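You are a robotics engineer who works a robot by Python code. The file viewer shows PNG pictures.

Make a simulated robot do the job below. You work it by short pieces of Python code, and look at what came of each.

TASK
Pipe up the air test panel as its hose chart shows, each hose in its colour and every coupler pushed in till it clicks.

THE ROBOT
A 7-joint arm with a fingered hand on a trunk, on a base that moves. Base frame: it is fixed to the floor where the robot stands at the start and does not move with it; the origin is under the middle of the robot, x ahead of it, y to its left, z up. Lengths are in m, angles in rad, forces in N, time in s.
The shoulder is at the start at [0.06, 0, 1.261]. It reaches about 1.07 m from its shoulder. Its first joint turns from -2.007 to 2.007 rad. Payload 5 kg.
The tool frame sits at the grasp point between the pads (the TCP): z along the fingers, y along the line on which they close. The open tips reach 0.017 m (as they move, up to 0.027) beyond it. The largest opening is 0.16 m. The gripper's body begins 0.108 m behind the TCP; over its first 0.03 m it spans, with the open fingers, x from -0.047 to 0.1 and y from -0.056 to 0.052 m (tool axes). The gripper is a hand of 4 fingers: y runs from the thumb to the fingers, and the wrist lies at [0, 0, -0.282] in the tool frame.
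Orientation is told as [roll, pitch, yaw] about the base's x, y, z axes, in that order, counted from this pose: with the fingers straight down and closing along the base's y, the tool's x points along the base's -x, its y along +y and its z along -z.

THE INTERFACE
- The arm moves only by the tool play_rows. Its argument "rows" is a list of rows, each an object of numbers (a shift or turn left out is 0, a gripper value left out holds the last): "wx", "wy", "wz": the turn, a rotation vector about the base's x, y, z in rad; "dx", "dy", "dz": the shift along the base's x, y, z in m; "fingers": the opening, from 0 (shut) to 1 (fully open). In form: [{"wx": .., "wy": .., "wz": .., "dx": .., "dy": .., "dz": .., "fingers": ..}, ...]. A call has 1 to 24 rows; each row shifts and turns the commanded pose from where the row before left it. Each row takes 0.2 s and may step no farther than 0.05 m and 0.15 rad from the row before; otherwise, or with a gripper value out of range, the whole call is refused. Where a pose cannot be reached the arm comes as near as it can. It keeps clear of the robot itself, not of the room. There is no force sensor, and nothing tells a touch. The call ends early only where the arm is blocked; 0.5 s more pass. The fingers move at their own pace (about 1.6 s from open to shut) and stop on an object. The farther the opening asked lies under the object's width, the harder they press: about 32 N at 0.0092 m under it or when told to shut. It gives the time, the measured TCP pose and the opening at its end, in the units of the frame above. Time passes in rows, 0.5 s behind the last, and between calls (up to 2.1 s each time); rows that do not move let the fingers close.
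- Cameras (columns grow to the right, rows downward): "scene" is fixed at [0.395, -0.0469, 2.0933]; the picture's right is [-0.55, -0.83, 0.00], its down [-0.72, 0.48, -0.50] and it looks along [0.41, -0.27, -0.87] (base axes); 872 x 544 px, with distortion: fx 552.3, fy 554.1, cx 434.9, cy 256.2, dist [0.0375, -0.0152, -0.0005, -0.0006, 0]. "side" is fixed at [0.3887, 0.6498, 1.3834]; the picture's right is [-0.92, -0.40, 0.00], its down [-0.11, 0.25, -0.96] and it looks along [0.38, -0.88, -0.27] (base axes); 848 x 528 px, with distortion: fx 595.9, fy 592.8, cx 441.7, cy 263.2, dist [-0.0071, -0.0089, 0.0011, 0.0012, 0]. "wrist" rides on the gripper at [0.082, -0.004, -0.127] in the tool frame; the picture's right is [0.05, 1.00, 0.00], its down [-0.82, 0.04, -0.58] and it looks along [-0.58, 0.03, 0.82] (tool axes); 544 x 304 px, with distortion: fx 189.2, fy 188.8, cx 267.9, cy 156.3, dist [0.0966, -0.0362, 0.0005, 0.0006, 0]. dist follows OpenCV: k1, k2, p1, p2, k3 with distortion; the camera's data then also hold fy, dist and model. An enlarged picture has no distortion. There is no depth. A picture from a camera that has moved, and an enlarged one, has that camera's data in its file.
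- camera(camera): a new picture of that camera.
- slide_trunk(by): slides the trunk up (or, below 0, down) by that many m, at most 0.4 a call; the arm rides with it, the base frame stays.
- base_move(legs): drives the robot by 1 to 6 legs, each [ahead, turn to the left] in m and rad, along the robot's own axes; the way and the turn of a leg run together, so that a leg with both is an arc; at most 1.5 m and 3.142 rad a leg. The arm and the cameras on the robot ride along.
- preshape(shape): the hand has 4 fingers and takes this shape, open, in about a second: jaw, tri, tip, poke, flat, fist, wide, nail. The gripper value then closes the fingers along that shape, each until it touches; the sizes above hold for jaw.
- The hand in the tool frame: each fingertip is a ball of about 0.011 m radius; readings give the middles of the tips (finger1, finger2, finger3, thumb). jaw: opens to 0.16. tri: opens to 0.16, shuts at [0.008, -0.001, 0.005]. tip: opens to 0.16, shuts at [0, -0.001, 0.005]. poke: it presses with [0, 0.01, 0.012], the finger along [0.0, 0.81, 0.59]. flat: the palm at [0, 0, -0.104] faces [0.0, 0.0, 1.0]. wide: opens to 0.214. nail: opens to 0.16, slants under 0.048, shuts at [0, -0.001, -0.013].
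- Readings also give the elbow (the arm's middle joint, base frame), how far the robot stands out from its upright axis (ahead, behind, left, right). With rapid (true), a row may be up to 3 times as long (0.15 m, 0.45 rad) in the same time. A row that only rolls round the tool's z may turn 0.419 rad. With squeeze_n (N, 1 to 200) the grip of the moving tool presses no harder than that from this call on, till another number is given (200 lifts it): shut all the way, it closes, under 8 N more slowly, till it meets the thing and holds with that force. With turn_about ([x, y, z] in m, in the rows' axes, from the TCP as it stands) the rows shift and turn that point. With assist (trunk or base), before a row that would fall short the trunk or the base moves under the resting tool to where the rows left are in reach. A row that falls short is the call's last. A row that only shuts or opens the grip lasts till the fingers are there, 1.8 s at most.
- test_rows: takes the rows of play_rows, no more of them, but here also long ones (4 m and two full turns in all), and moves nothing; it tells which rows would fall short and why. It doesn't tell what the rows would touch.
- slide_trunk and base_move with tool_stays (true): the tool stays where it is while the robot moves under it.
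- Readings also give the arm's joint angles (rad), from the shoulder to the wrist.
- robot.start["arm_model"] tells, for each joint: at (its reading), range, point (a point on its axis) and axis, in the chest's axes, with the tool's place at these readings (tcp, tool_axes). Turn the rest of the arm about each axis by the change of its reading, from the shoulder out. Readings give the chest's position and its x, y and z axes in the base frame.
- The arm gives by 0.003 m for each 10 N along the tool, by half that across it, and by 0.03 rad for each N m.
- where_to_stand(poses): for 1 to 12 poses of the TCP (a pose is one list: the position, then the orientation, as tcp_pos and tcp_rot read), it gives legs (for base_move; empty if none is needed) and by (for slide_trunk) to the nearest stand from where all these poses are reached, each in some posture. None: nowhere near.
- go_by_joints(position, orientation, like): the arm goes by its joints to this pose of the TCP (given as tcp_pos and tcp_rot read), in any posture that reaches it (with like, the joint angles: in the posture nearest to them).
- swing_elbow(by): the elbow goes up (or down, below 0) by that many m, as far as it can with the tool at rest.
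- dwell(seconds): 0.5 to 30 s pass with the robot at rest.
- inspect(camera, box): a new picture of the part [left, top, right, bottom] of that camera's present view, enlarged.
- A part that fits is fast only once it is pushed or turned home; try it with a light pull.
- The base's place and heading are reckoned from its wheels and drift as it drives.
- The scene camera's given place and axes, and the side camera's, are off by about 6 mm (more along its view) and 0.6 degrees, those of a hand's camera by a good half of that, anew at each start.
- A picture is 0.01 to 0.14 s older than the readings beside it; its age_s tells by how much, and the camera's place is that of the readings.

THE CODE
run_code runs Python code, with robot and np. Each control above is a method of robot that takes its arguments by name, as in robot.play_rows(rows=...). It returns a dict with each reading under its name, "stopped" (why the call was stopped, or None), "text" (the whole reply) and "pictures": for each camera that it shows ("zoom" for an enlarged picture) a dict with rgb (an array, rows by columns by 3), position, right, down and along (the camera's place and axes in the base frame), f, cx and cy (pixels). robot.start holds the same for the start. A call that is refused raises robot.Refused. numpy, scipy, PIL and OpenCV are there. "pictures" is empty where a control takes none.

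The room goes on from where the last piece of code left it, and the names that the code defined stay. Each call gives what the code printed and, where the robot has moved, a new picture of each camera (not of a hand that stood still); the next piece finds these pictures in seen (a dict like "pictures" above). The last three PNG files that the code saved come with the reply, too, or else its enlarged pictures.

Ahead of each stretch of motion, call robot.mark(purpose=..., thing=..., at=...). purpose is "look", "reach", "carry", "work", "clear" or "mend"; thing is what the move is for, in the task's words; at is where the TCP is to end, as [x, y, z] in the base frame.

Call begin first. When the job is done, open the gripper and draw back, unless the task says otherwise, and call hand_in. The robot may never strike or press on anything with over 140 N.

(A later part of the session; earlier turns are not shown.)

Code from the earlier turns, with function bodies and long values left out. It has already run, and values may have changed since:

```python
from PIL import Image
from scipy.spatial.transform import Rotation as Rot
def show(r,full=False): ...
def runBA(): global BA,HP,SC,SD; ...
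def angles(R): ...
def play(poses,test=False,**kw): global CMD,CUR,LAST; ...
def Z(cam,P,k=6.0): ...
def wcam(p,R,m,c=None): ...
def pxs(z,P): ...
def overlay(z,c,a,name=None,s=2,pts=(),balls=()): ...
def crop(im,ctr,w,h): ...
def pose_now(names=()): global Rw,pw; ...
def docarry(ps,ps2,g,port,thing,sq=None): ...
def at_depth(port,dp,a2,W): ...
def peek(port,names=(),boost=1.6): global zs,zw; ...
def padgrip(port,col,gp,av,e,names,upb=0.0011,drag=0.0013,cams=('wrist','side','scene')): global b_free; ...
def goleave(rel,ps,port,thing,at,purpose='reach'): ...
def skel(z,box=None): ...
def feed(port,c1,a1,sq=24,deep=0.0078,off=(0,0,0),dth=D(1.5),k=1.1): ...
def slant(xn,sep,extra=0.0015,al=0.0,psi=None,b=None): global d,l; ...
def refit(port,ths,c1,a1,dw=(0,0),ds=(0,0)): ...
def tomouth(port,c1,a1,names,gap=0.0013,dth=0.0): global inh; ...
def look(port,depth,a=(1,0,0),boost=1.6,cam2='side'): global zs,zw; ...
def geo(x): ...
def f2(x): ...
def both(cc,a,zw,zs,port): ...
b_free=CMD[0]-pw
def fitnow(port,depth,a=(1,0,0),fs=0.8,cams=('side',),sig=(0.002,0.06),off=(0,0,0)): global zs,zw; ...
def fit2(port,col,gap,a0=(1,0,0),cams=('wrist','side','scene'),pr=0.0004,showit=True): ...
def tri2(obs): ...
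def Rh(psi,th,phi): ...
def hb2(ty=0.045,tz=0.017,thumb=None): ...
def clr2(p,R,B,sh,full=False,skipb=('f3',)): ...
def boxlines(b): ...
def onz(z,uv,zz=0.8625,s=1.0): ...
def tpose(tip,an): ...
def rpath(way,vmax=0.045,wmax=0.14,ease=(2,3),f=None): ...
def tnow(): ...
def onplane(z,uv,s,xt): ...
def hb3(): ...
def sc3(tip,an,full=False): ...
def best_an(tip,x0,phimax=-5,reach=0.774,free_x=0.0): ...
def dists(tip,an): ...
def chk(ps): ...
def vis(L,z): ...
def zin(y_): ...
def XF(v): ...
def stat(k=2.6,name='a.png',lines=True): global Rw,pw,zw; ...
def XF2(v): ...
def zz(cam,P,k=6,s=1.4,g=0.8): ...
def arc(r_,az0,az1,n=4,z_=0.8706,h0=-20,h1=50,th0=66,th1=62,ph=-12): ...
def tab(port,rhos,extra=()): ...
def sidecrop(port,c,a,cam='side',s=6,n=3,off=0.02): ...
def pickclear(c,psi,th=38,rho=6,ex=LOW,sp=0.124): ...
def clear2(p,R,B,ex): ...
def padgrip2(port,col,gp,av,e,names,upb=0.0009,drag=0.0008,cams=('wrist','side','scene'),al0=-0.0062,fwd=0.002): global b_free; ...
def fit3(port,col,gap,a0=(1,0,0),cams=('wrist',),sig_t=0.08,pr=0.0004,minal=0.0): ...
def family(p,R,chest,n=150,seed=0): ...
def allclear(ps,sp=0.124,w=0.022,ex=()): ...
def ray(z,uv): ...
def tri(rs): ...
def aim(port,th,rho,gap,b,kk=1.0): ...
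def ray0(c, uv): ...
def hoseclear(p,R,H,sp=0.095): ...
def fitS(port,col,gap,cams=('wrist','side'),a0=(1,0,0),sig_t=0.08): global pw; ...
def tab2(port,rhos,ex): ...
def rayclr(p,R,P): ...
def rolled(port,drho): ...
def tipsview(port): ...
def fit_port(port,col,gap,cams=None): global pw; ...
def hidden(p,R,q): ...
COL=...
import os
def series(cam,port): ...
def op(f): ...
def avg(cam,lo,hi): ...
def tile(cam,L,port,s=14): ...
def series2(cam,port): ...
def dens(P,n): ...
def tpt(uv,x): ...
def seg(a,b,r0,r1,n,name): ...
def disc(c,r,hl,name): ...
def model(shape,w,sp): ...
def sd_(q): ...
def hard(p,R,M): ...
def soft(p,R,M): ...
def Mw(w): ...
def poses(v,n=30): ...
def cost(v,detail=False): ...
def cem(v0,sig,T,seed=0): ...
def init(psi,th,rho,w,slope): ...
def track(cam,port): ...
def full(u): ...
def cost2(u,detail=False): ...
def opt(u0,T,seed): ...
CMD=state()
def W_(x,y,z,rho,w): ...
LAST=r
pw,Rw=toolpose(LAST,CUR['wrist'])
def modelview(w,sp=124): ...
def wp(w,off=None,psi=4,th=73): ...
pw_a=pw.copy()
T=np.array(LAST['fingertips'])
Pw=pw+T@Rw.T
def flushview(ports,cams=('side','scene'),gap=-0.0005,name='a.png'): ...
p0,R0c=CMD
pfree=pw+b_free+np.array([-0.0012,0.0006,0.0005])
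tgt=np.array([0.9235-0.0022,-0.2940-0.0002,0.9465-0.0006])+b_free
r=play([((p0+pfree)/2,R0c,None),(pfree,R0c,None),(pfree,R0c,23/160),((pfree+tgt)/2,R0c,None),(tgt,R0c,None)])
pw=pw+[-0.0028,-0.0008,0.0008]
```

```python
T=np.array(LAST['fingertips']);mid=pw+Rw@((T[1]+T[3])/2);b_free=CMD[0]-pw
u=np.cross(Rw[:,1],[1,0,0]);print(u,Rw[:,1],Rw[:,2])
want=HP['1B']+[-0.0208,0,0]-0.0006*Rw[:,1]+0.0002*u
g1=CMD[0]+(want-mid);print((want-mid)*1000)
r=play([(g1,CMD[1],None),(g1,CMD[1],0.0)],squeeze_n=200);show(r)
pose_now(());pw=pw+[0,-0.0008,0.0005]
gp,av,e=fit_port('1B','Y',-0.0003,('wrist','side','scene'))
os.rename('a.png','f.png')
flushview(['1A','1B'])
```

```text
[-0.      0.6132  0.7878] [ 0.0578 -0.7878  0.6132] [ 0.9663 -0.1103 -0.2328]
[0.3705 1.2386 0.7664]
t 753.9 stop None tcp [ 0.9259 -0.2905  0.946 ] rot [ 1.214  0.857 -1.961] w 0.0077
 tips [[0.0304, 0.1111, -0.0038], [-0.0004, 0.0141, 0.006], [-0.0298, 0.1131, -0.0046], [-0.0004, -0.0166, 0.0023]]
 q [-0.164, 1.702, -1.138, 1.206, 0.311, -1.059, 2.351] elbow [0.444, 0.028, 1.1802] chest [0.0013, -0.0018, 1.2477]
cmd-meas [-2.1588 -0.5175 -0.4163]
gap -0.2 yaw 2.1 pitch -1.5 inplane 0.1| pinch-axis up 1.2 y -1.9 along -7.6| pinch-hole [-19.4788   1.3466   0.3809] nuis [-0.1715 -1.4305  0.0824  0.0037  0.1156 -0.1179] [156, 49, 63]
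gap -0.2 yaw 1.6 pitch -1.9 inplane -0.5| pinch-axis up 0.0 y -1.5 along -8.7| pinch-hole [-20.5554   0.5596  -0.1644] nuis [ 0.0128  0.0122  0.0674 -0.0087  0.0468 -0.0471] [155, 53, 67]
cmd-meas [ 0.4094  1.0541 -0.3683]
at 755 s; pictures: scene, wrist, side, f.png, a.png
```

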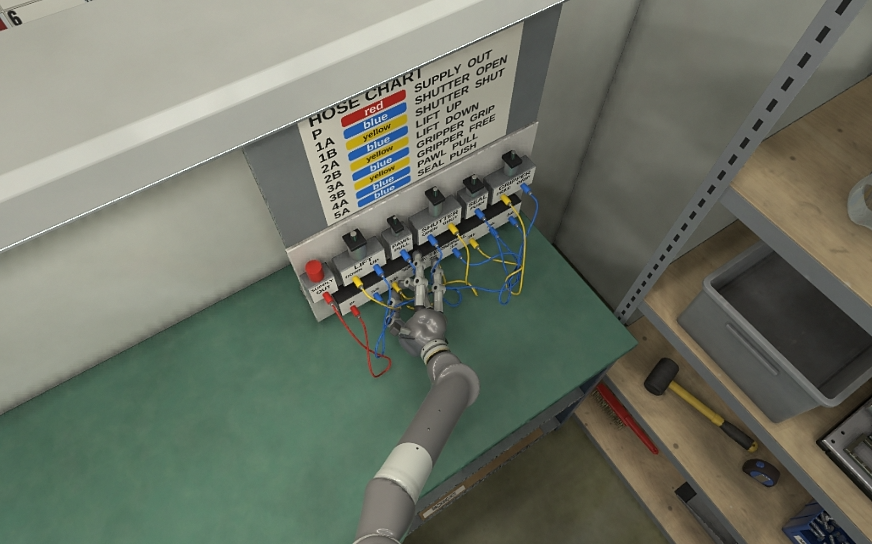

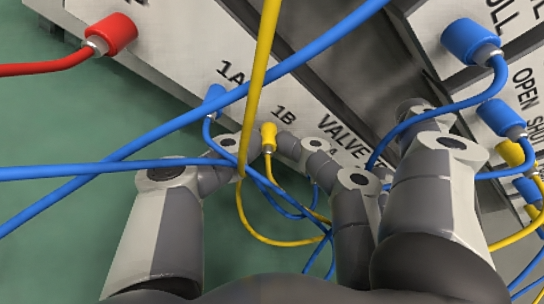

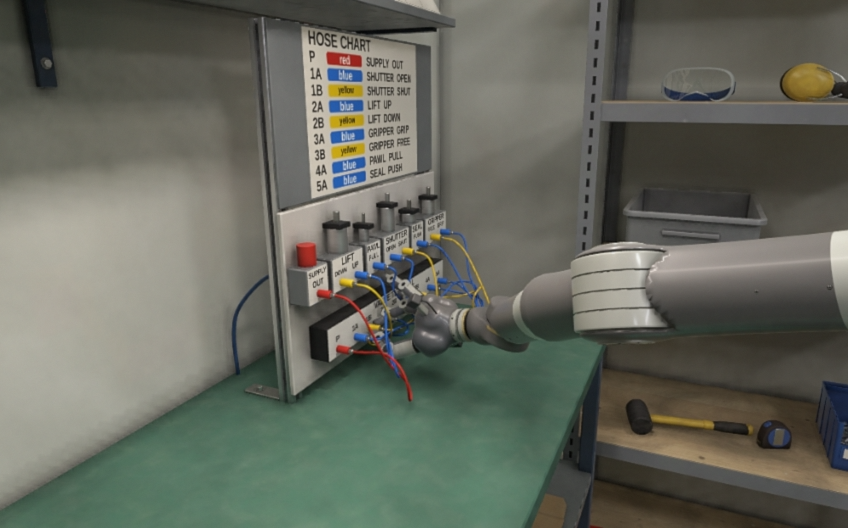

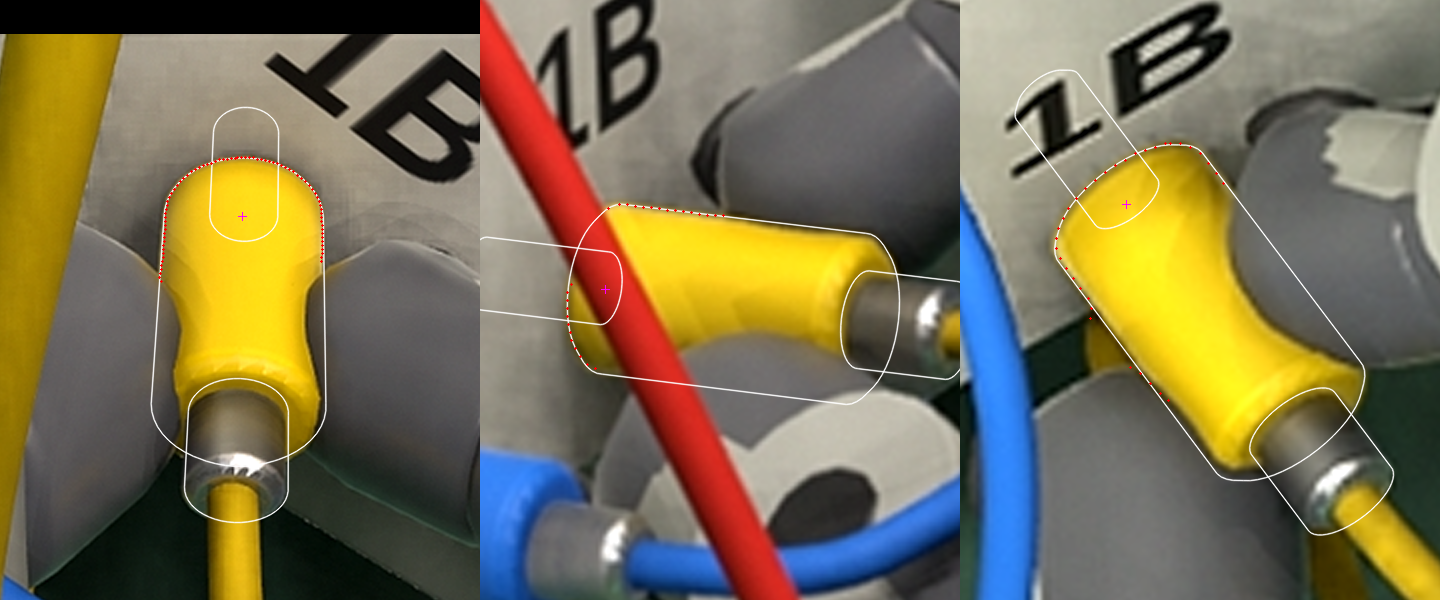

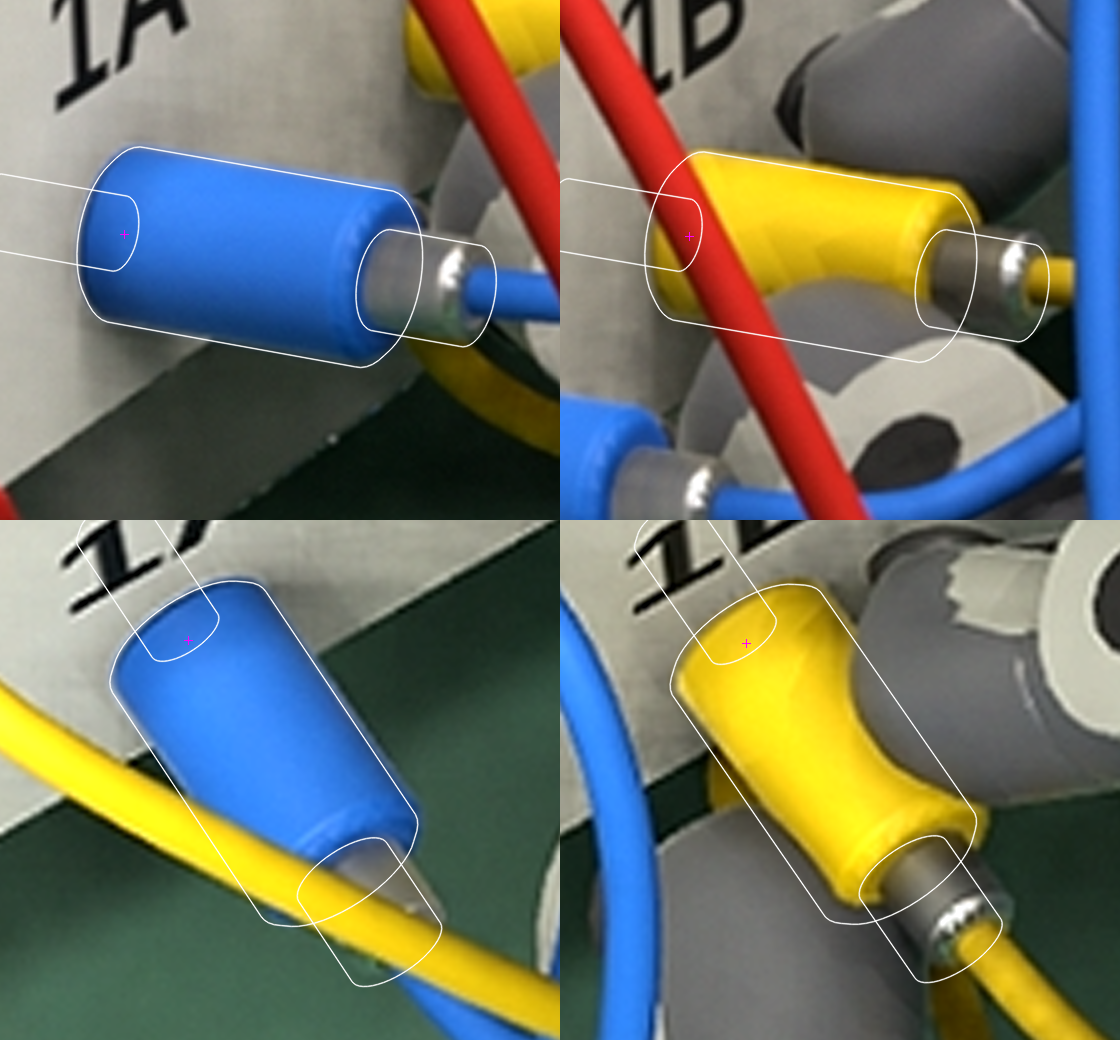

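```python
p0,R0c=CMD;pw_a=pw.copy()
pf=p0+np.array([0.0015,0.0009,-0.0010])
dv=np.array([1,0.18,0.03])
robot.mark(purpose='work',thing='hose coupler into port 1B',at=(pw+[0.0015,0,0]).tolist())
r=play([(pf,R0c,None)]+[(pf+d*dv,R0c,None) for d in (0.004,0.007,0.0092)]);show(r)
pose_now(());pw=pw+[-0.0007,-0.0012,0.0]
gp,av,e=fit_port('1B','Y',-0.0004,('wrist','side','scene'))
print('hand moved',(pw-pw_a)*1000)
os.rename('a.png','f.png')
flushview(['1A','1B'])
```

```text
t 755.5 stop None tcp [ 0.9271 -0.2929  0.9449] rot [ 1.212  0.856 -1.97 ] w 0.0083
 tips [[0.0298, 0.096, 0.0038], [-0.0004, 0.0141, 0.006], [-0.0301, 0.0971, 0.0043], [-0.0003, -0.0149, 0.0028]]
 q [-0.161, 1.703, -1.136, 1.19, 0.304, -1.04, 2.344] elbow [0.4458, 0.0252, 1.1833] chest [-0.0007, -0.001, 1.2478]
cmd-meas [ 7.1019  3.7691 -0.0905]
gap -0.2 yaw 2.6 pitch -2.0 inplane 0.0| pinch-axis up -1.4 y -0.5 along -6.7| pinch-hole [-18.445   -1.4776  -0.6734] nuis [ 0.5157  0.6412  0.0728 -0.0008  0.1799 -0.1507] [148, 51, 60]
gap -0.1 yaw 2.2 pitch -2.2 inplane -0.3| pinch-axis up -1.2 y -0.9 along -6.1| pinch-hole [-17.9867  -0.7956  -0.7156] nuis [ 0.036   0.0108  0.0925 -0.0017  0.1241 -0.1304] [148, 47, 61]
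cmd-meas [ 8.8376  4.255  -0.0298]
hand moved [ 2.2718 -0.6448 -1.0625]
at 756 s; pictures: scene, wrist, side, f.png, a.png
```

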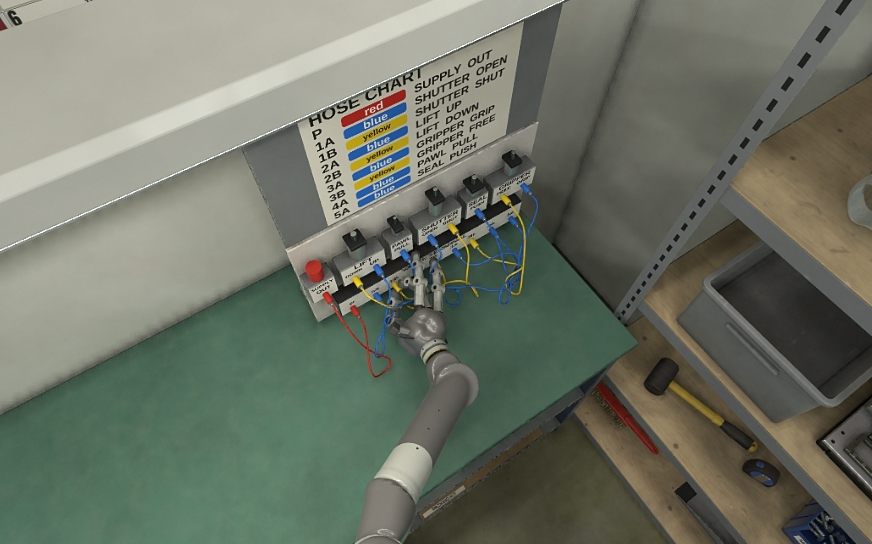

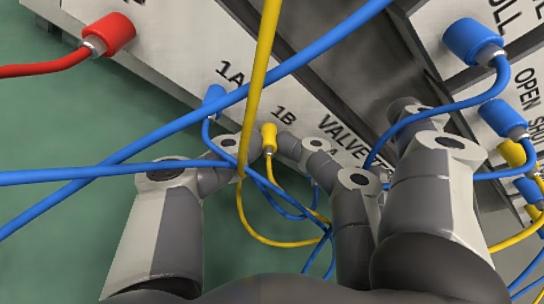

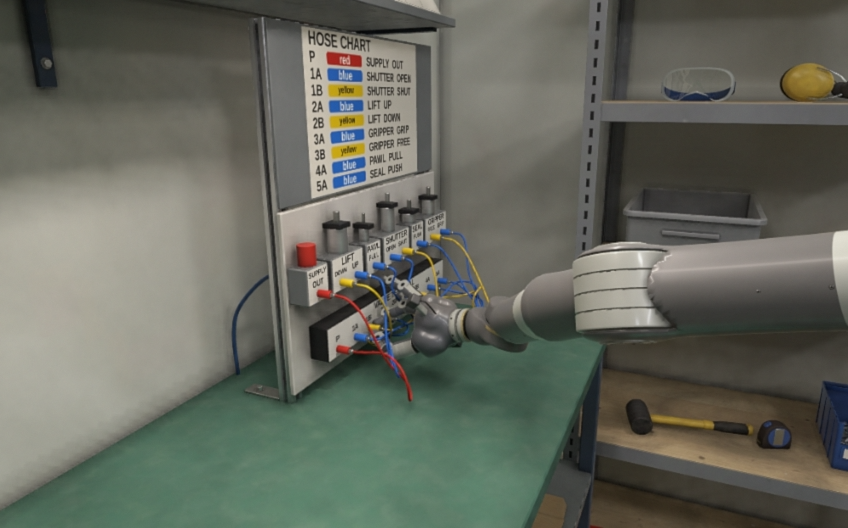

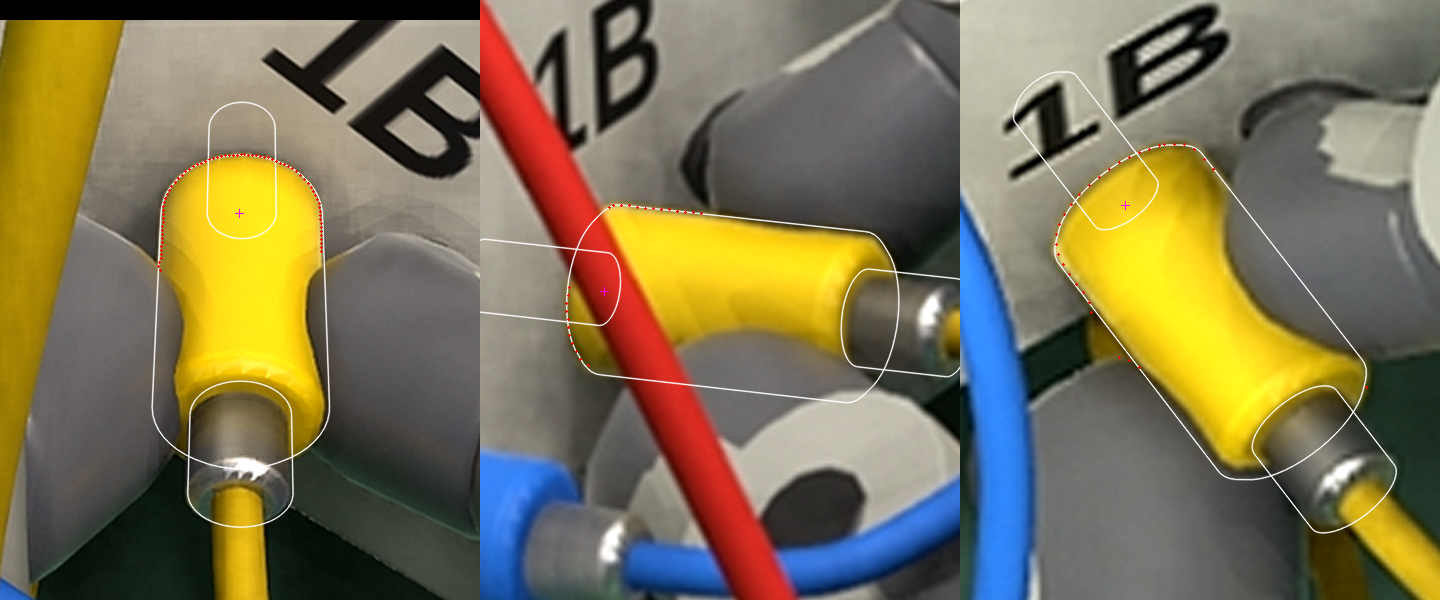

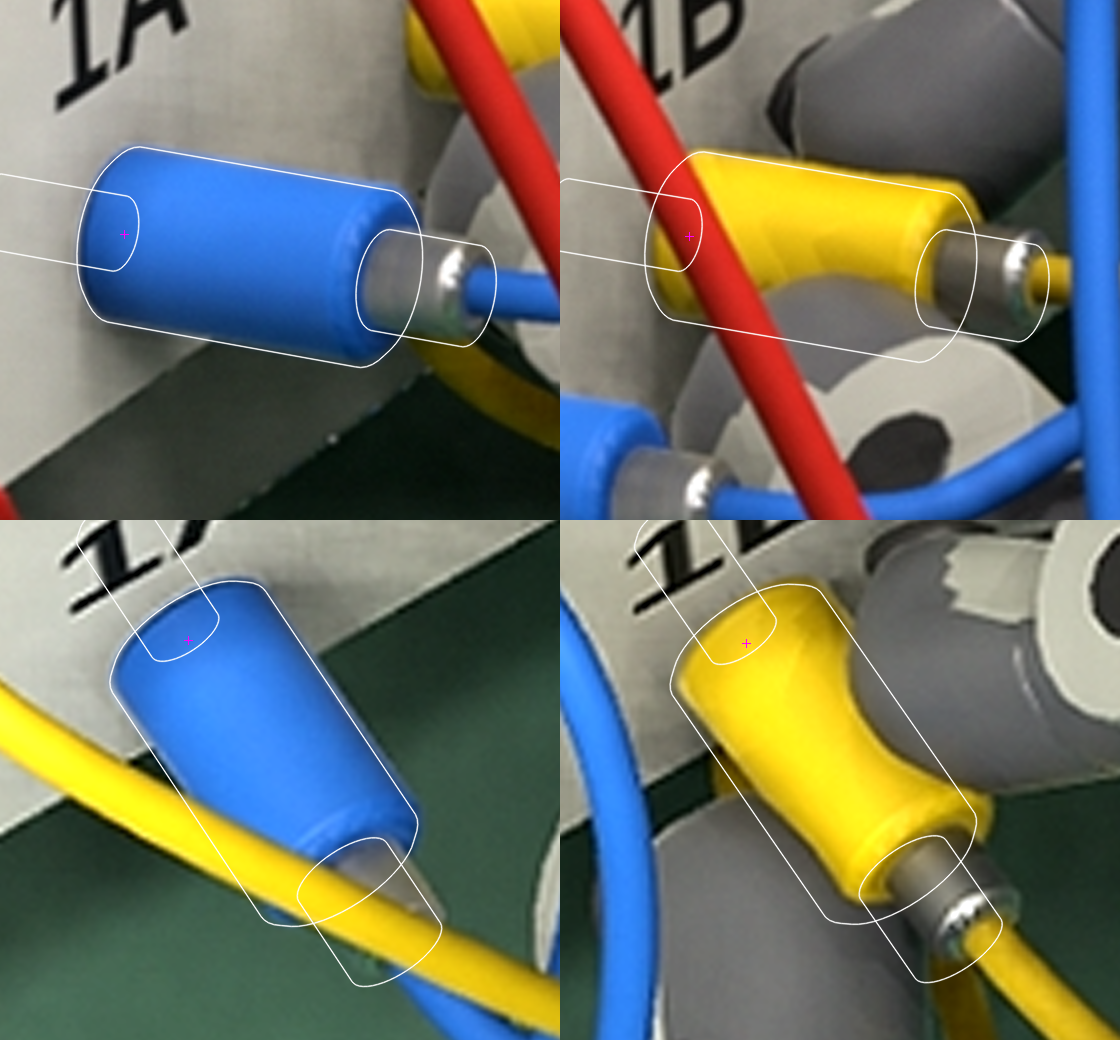

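```python
for n in ['P','1A','OUT','DOWN','UP','PULL','OPEN','SHUT']:
    print(n,end=' ');_=fit3(n,COL[n],-0.0005,(1,0,0),('side','scene'),sig_t=0.06)
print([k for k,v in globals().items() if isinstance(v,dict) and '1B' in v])
```

```text
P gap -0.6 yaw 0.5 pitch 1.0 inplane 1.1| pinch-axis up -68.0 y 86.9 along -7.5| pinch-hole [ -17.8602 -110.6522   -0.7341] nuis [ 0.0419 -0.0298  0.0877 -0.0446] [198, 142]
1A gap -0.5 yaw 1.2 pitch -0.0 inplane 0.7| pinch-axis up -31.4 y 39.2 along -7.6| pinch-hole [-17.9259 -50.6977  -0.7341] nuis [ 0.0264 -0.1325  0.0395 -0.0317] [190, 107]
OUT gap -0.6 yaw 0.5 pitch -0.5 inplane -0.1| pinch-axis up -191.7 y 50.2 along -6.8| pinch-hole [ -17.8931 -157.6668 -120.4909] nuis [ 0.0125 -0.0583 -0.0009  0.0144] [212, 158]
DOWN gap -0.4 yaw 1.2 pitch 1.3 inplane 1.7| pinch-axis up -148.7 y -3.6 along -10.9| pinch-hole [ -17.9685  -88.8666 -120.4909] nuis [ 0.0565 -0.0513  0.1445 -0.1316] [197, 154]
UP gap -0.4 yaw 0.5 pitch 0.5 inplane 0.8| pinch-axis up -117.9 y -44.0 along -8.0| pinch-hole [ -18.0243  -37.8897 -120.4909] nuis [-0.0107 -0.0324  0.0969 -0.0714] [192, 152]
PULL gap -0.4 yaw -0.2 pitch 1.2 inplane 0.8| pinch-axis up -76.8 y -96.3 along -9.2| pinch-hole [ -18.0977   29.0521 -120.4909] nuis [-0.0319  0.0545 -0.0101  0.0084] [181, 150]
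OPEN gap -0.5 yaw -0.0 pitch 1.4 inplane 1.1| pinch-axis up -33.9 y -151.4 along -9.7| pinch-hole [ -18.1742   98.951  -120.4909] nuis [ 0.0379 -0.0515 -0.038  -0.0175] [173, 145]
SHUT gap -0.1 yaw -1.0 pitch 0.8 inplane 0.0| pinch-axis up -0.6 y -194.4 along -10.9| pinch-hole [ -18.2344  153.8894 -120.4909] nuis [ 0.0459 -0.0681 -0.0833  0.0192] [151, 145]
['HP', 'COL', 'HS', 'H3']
at 756 s; pictures: a.png
```

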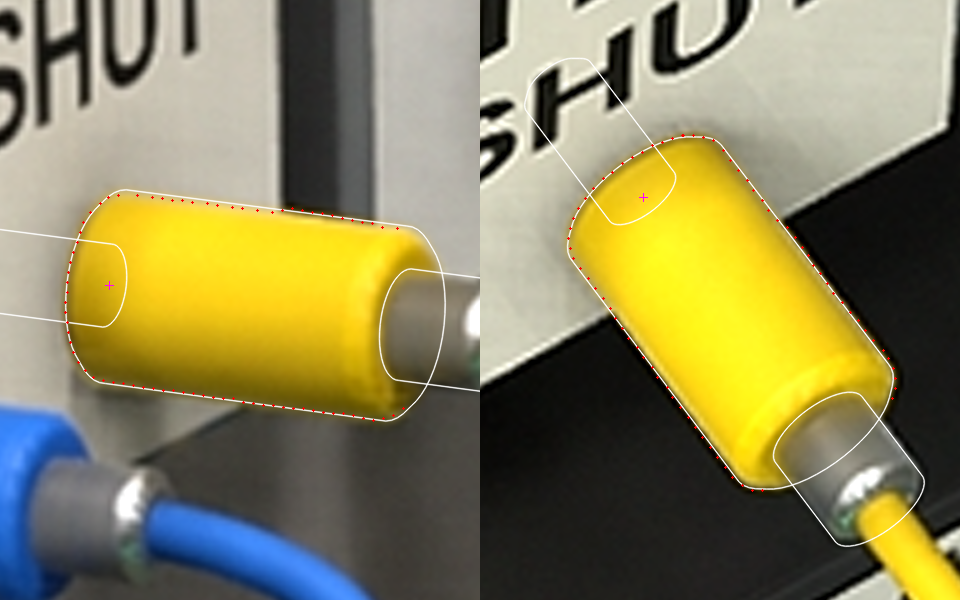

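```python
p0,R0c=CMD;pw_a=pw.copy()
d=np.array([0.0003,0.0015,-0.0013])
r=play([(p0+d*0.5,R0c,None),(p0+d,R0c,None)]);show(r)
pose_now(());pw=pw+[-0.0003,-0.0006,0.0]
gp,av,e=fit_port('1B','Y',-0.0004,('wrist','side','scene'))
print('hand moved',(pw-pw_a)*1000)
os.rename('a.png','f.png')
flushview(['1A','1B'])
```

```text
t 756.0 stop None tcp [ 0.9273 -0.2927  0.9447] rot [ 1.214  0.856 -1.97 ] w 0.0084
 tips [[0.0298, 0.096, 0.0038], [-0.0004, 0.0141, 0.006], [-0.0301, 0.0971, 0.0043], [-0.0003, -0.0149, 0.0028]]
 q [-0.161, 1.703, -1.136, 1.19, 0.305, -1.038, 2.34] elbow [0.4458, 0.0252, 1.1833] chest [-0.0008, -0.001, 1.2478]
cmd-meas [ 7.2156  5.0707 -1.2028]
gap -0.2 yaw 2.1 pitch -1.7 inplane -0.1| pinch-axis up -1.1 y -1.0 along -6.1| pinch-hole [-17.8578  -0.6869  -0.8567] nuis [ 0.1212  0.0242  0.0748  0.0142  0.2247 -0.1867] [148, 48, 62]
gap -0.2 yaw 1.9 pitch -1.6 inplane -0.1| pinch-axis up -1.1 y -1.0 along -6.0| pinch-hole [-17.8465  -0.5842  -0.9246] nuis [ 0.024  -0.0186  0.0873  0.0027  0.101  -0.1075] [147, 48, 62]
cmd-meas [ 9.0199  5.5584 -1.1107]
hand moved [ 0.1177  0.1966 -0.219 ]
at 756 s; pictures: scene, wrist, side, f.png, a.png
```

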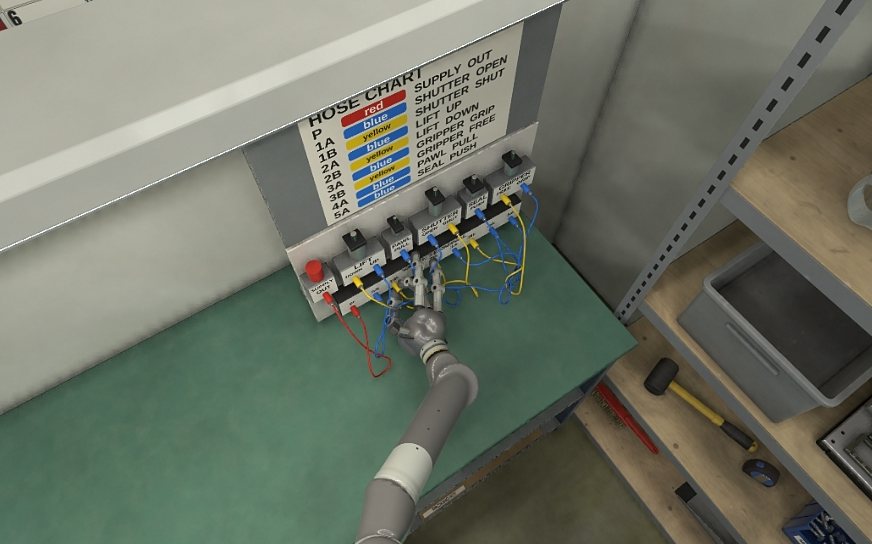

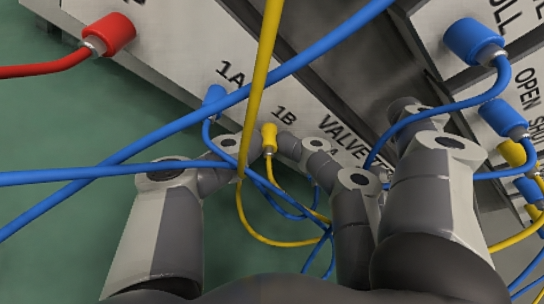

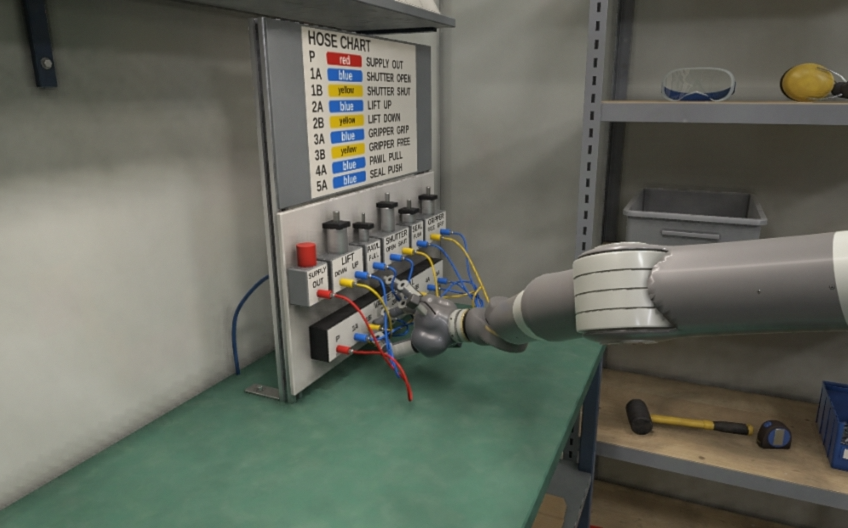

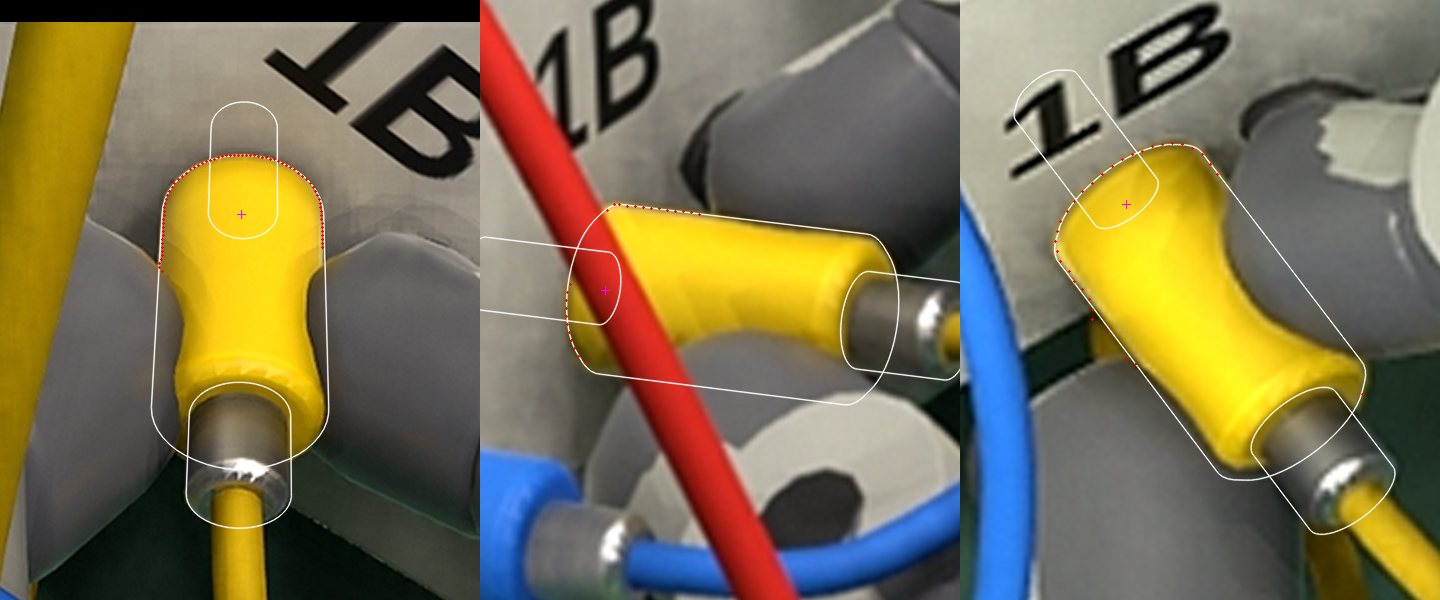

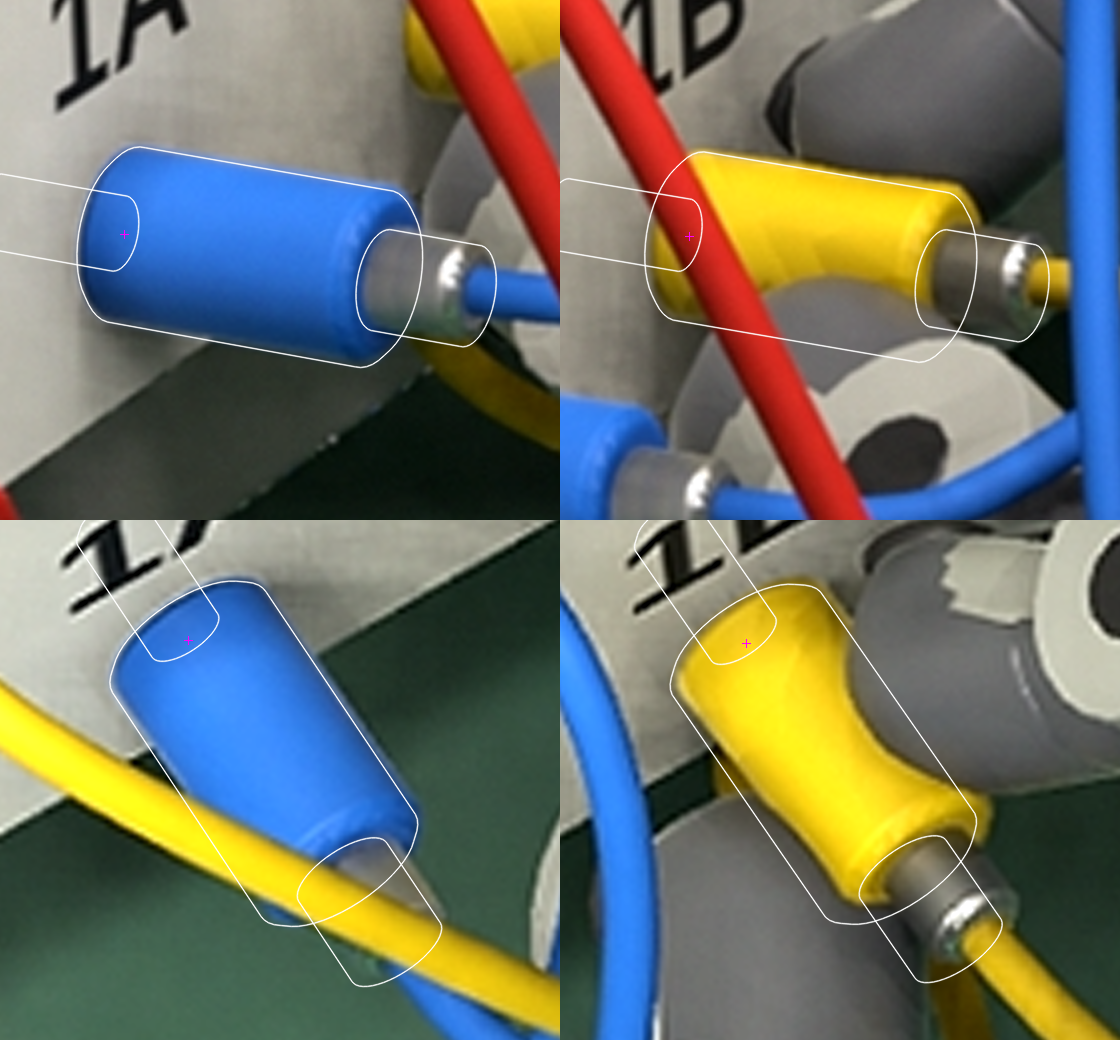

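```python
p0,R0c=CMD;pw_a=pw.copy()
d=np.array([0.0003,0.0022,-0.0017])
r=play([(p0+d*0.5,R0c,None),(p0+d,R0c,None)]);show(r)
pose_now(());pw=pw+[-0.0003,-0.0006,0.0]
gp,av,e=fit_port('1B','Y',-0.0004,('wrist','side','scene'))
print('hand moved',(pw-pw_a)*1000)
os.rename('a.png','f.png')
flushview(['1A','1B'])
```

```text
t 756.6 stop None tcp [ 0.9279 -0.2908  0.9456] rot [ 1.217  0.857 -1.969] w 0.0088
 tips [[0.0298, 0.096, 0.0038], [-0.0003, 0.0149, 0.0059], [-0.0301, 0.0971, 0.0043], [-0.0003, -0.0149, 0.0028]]
 q [-0.164, 1.705, -1.134, 1.19, 0.312, -1.033, 2.335] elbow [0.4446, 0.0287, 1.1818] chest [-0.0009, -0.0012, 1.2478]
cmd-meas [ 7.2337  4.9423 -3.0258]
gap -0.3 yaw 1.9 pitch -0.9 inplane 0.4| pinch-axis up 0.6 y -2.1 along -5.9| pinch-hole [-17.5925   1.3531  -0.4337] nuis [-1.0467 -1.4264  0.0651  0.0202  0.1804 -0.156 ] [160, 46, 62]
gap -0.3 yaw 1.7 pitch -1.4 inplane -0.1| pinch-axis up -0.4 y -1.0 along -6.9| pinch-hole [-18.6239  -0.0842  -0.4066] nuis [-0.0614 -0.0264  0.063   0.0733  0.163  -0.1438] [152, 50, 66]
cmd-meas [10.0817  7.038  -3.0808]
hand moved [-0.7618  0.7204  0.2701]
at 757 s; pictures: scene, wrist, side, f.png, a.png
```

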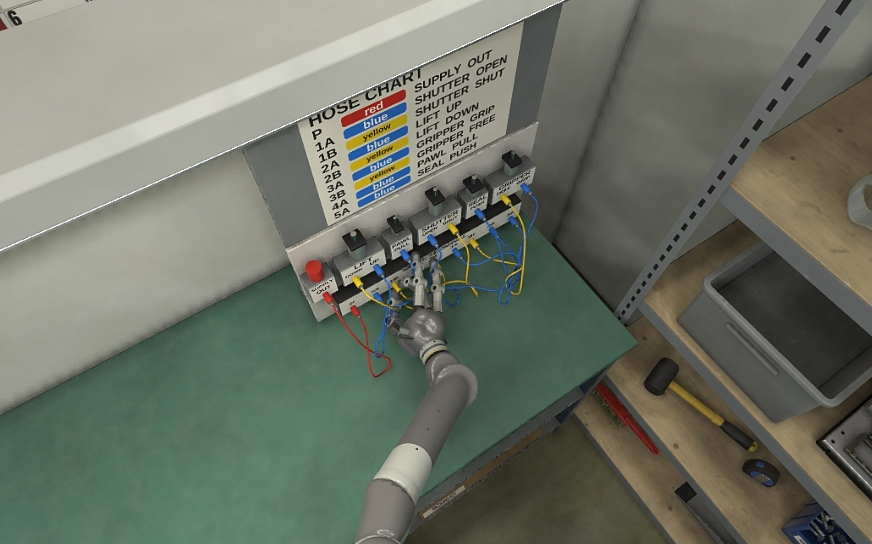

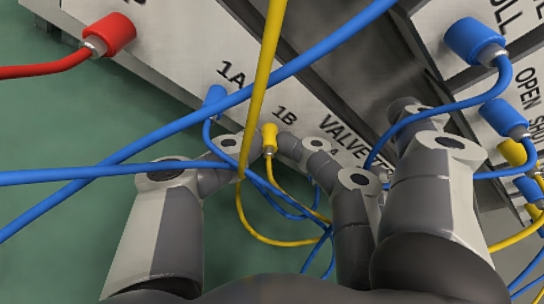

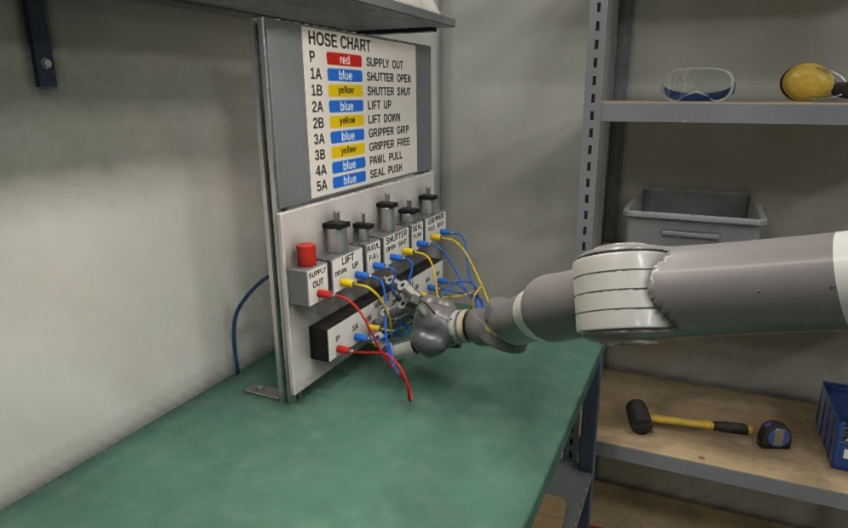

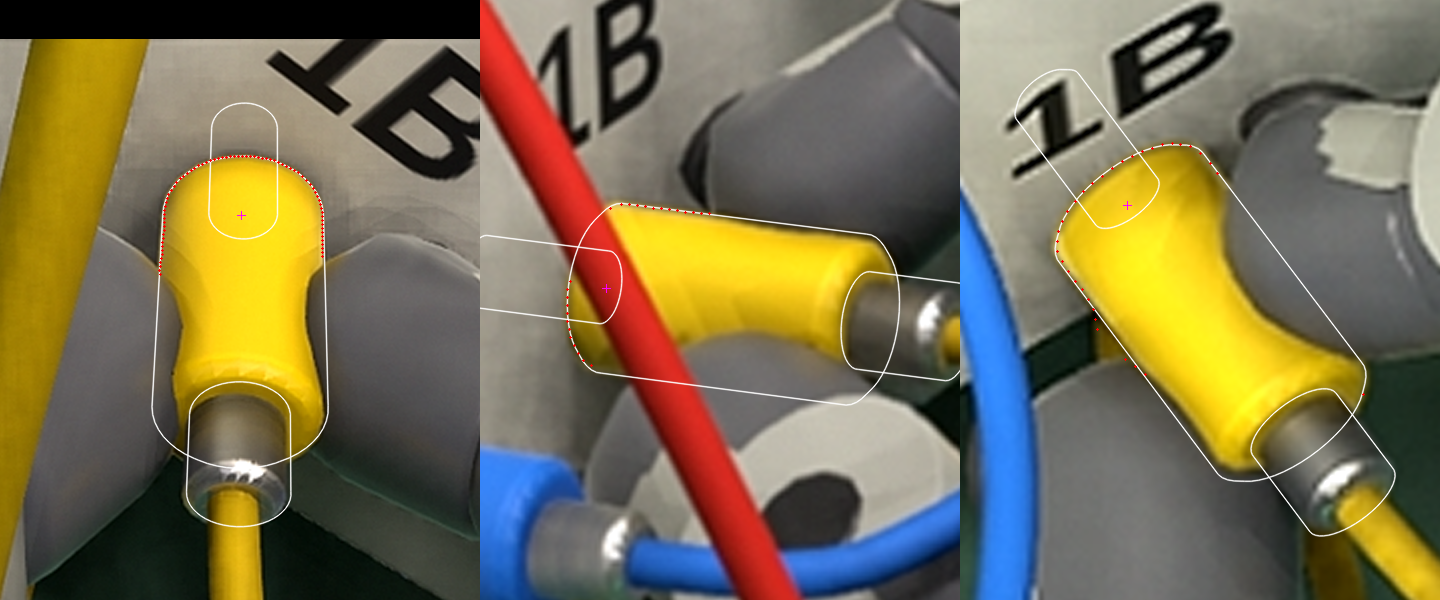

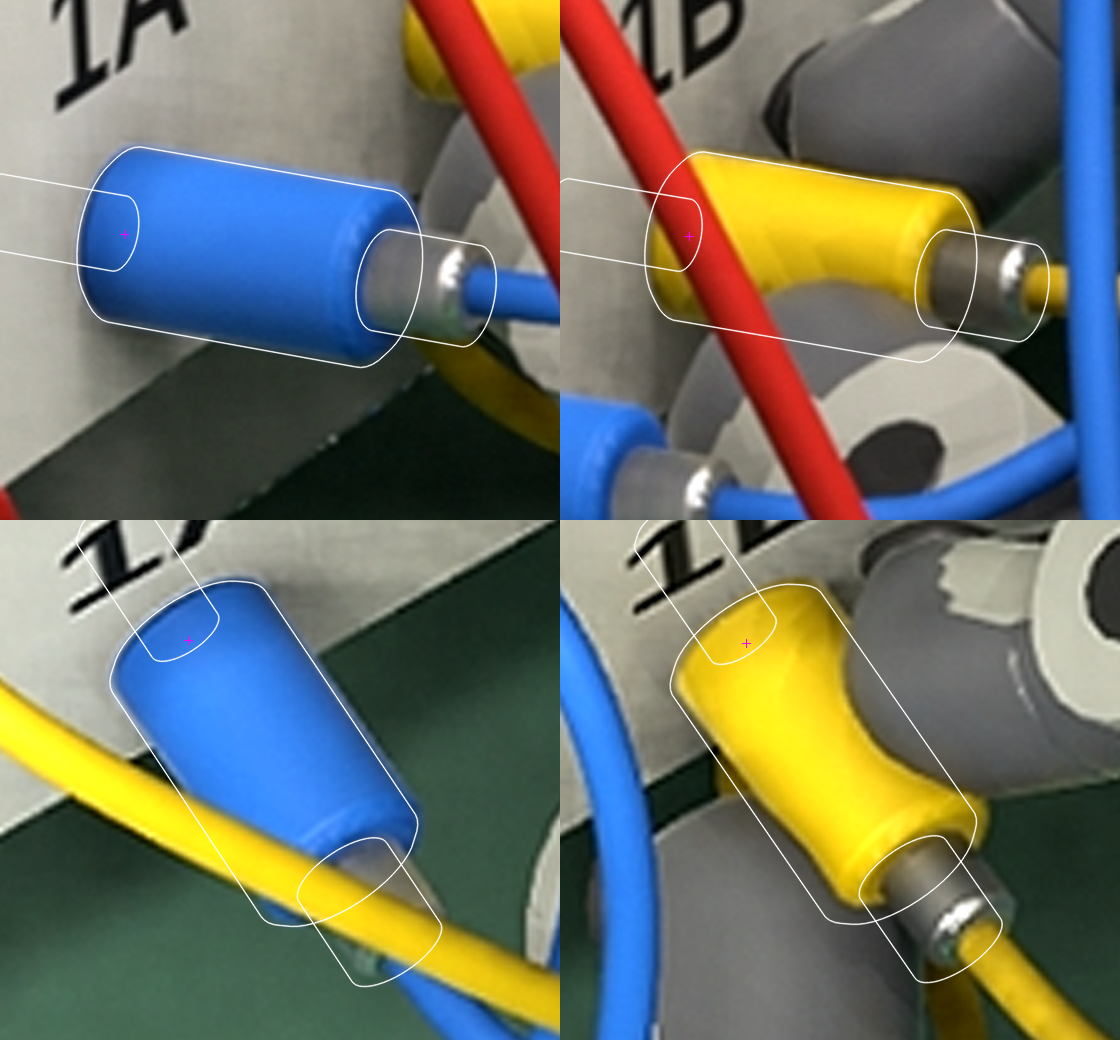

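```python
p0,R0c=CMD;pw_a=pw.copy()
dR=Rot.from_rotvec(np.radians([0,-1.4,-1.8])).as_matrix()
base=np.array([0.9243,-0.2941,0.9463])   # hand position with the sleeve home
print(pw,base,b_free)
piv=HP['1B']+[0.003,0,0]
base=pw+[0.0003,-0.0004,0.0]
nb=piv+dR@(base-piv)
tg=nb+np.array([0.0019,0.0007,-0.0005])+0.0072*np.array([1,0.2,0.02])
print(p0,tg)
ps=[(p0+(tg-p0)*f,Rot.from_rotvec(Rot.from_matrix(dR).as_rotvec()*f).as_matrix()@R0c,None) for f in (0.35,0.7,1.0)]
r=play(ps);show(r)
pose_now(());pw=pw+[-0.0005,-0.0012,0.0]
gp,av,e=fit_port('1B','Y',-0.0004,('wrist','side','scene'))
print('hand moved',(pw-pw_a)*1000,np.degrees(angles(Rw)),np.degrees(angles(CMD[1])))
os.rename('a.png','f.png')
flushview(['1A','1B'])
```

```text
[ 0.9251 -0.2929  0.945 ] [ 0.9243 -0.2941  0.9463] [ 0.0019  0.0006 -0.0003]
[ 0.9352 -0.2859  0.9419] [ 0.9345 -0.2904  0.9441]
t 757.6 stop None tcp [ 0.9281 -0.2908  0.9457] rot [ 1.242  0.865 -1.976] w 0.0087
 tips [[0.0298, 0.096, 0.0038], [0.0005, 0.0141, 0.0063], [-0.0301, 0.0971, 0.0043], [-0.0003, -0.0149, 0.0028]]
 q [-0.182, 1.712, -1.143, 1.204, 0.356, -1.016, 2.323] elbow [0.4443, 0.0367, 1.1746] chest [0.0008, 0.0001, 1.2425]
cmd-meas [ 6.3699  1.1777 -1.2962]
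gap -0.4 yaw 1.4 pitch -0.3 inplane 0.6| pinch-axis up 0.5 y -0.8 along -5.7| pinch-hole [-17.3121   0.4316   0.0353] nuis [ 0.0937 -0.9795  0.0701 -0.2538  0.2081 -0.1852] [53, 54, 64]
gap -0.4 yaw 1.6 pitch -0.7 inplane 0.5| pinch-axis up -0.2 y -1.0 along -6.4| pinch-hole [-18.066    0.08    -0.4903] nuis [-0.0259 -0.0056  0.0387 -0.2082  0.1854 -0.1433] [54, 55, 66]
cmd-meas [ 9.1274  2.7514 -0.7849]
hand moved [ 0.2777 -0.2113 -0.1934] [ 0.817  74.5939 37.8656] [ 1.1059 74.7756 38.0624]
at 758 s; pictures: scene, wrist, side, f.png, a.png
```

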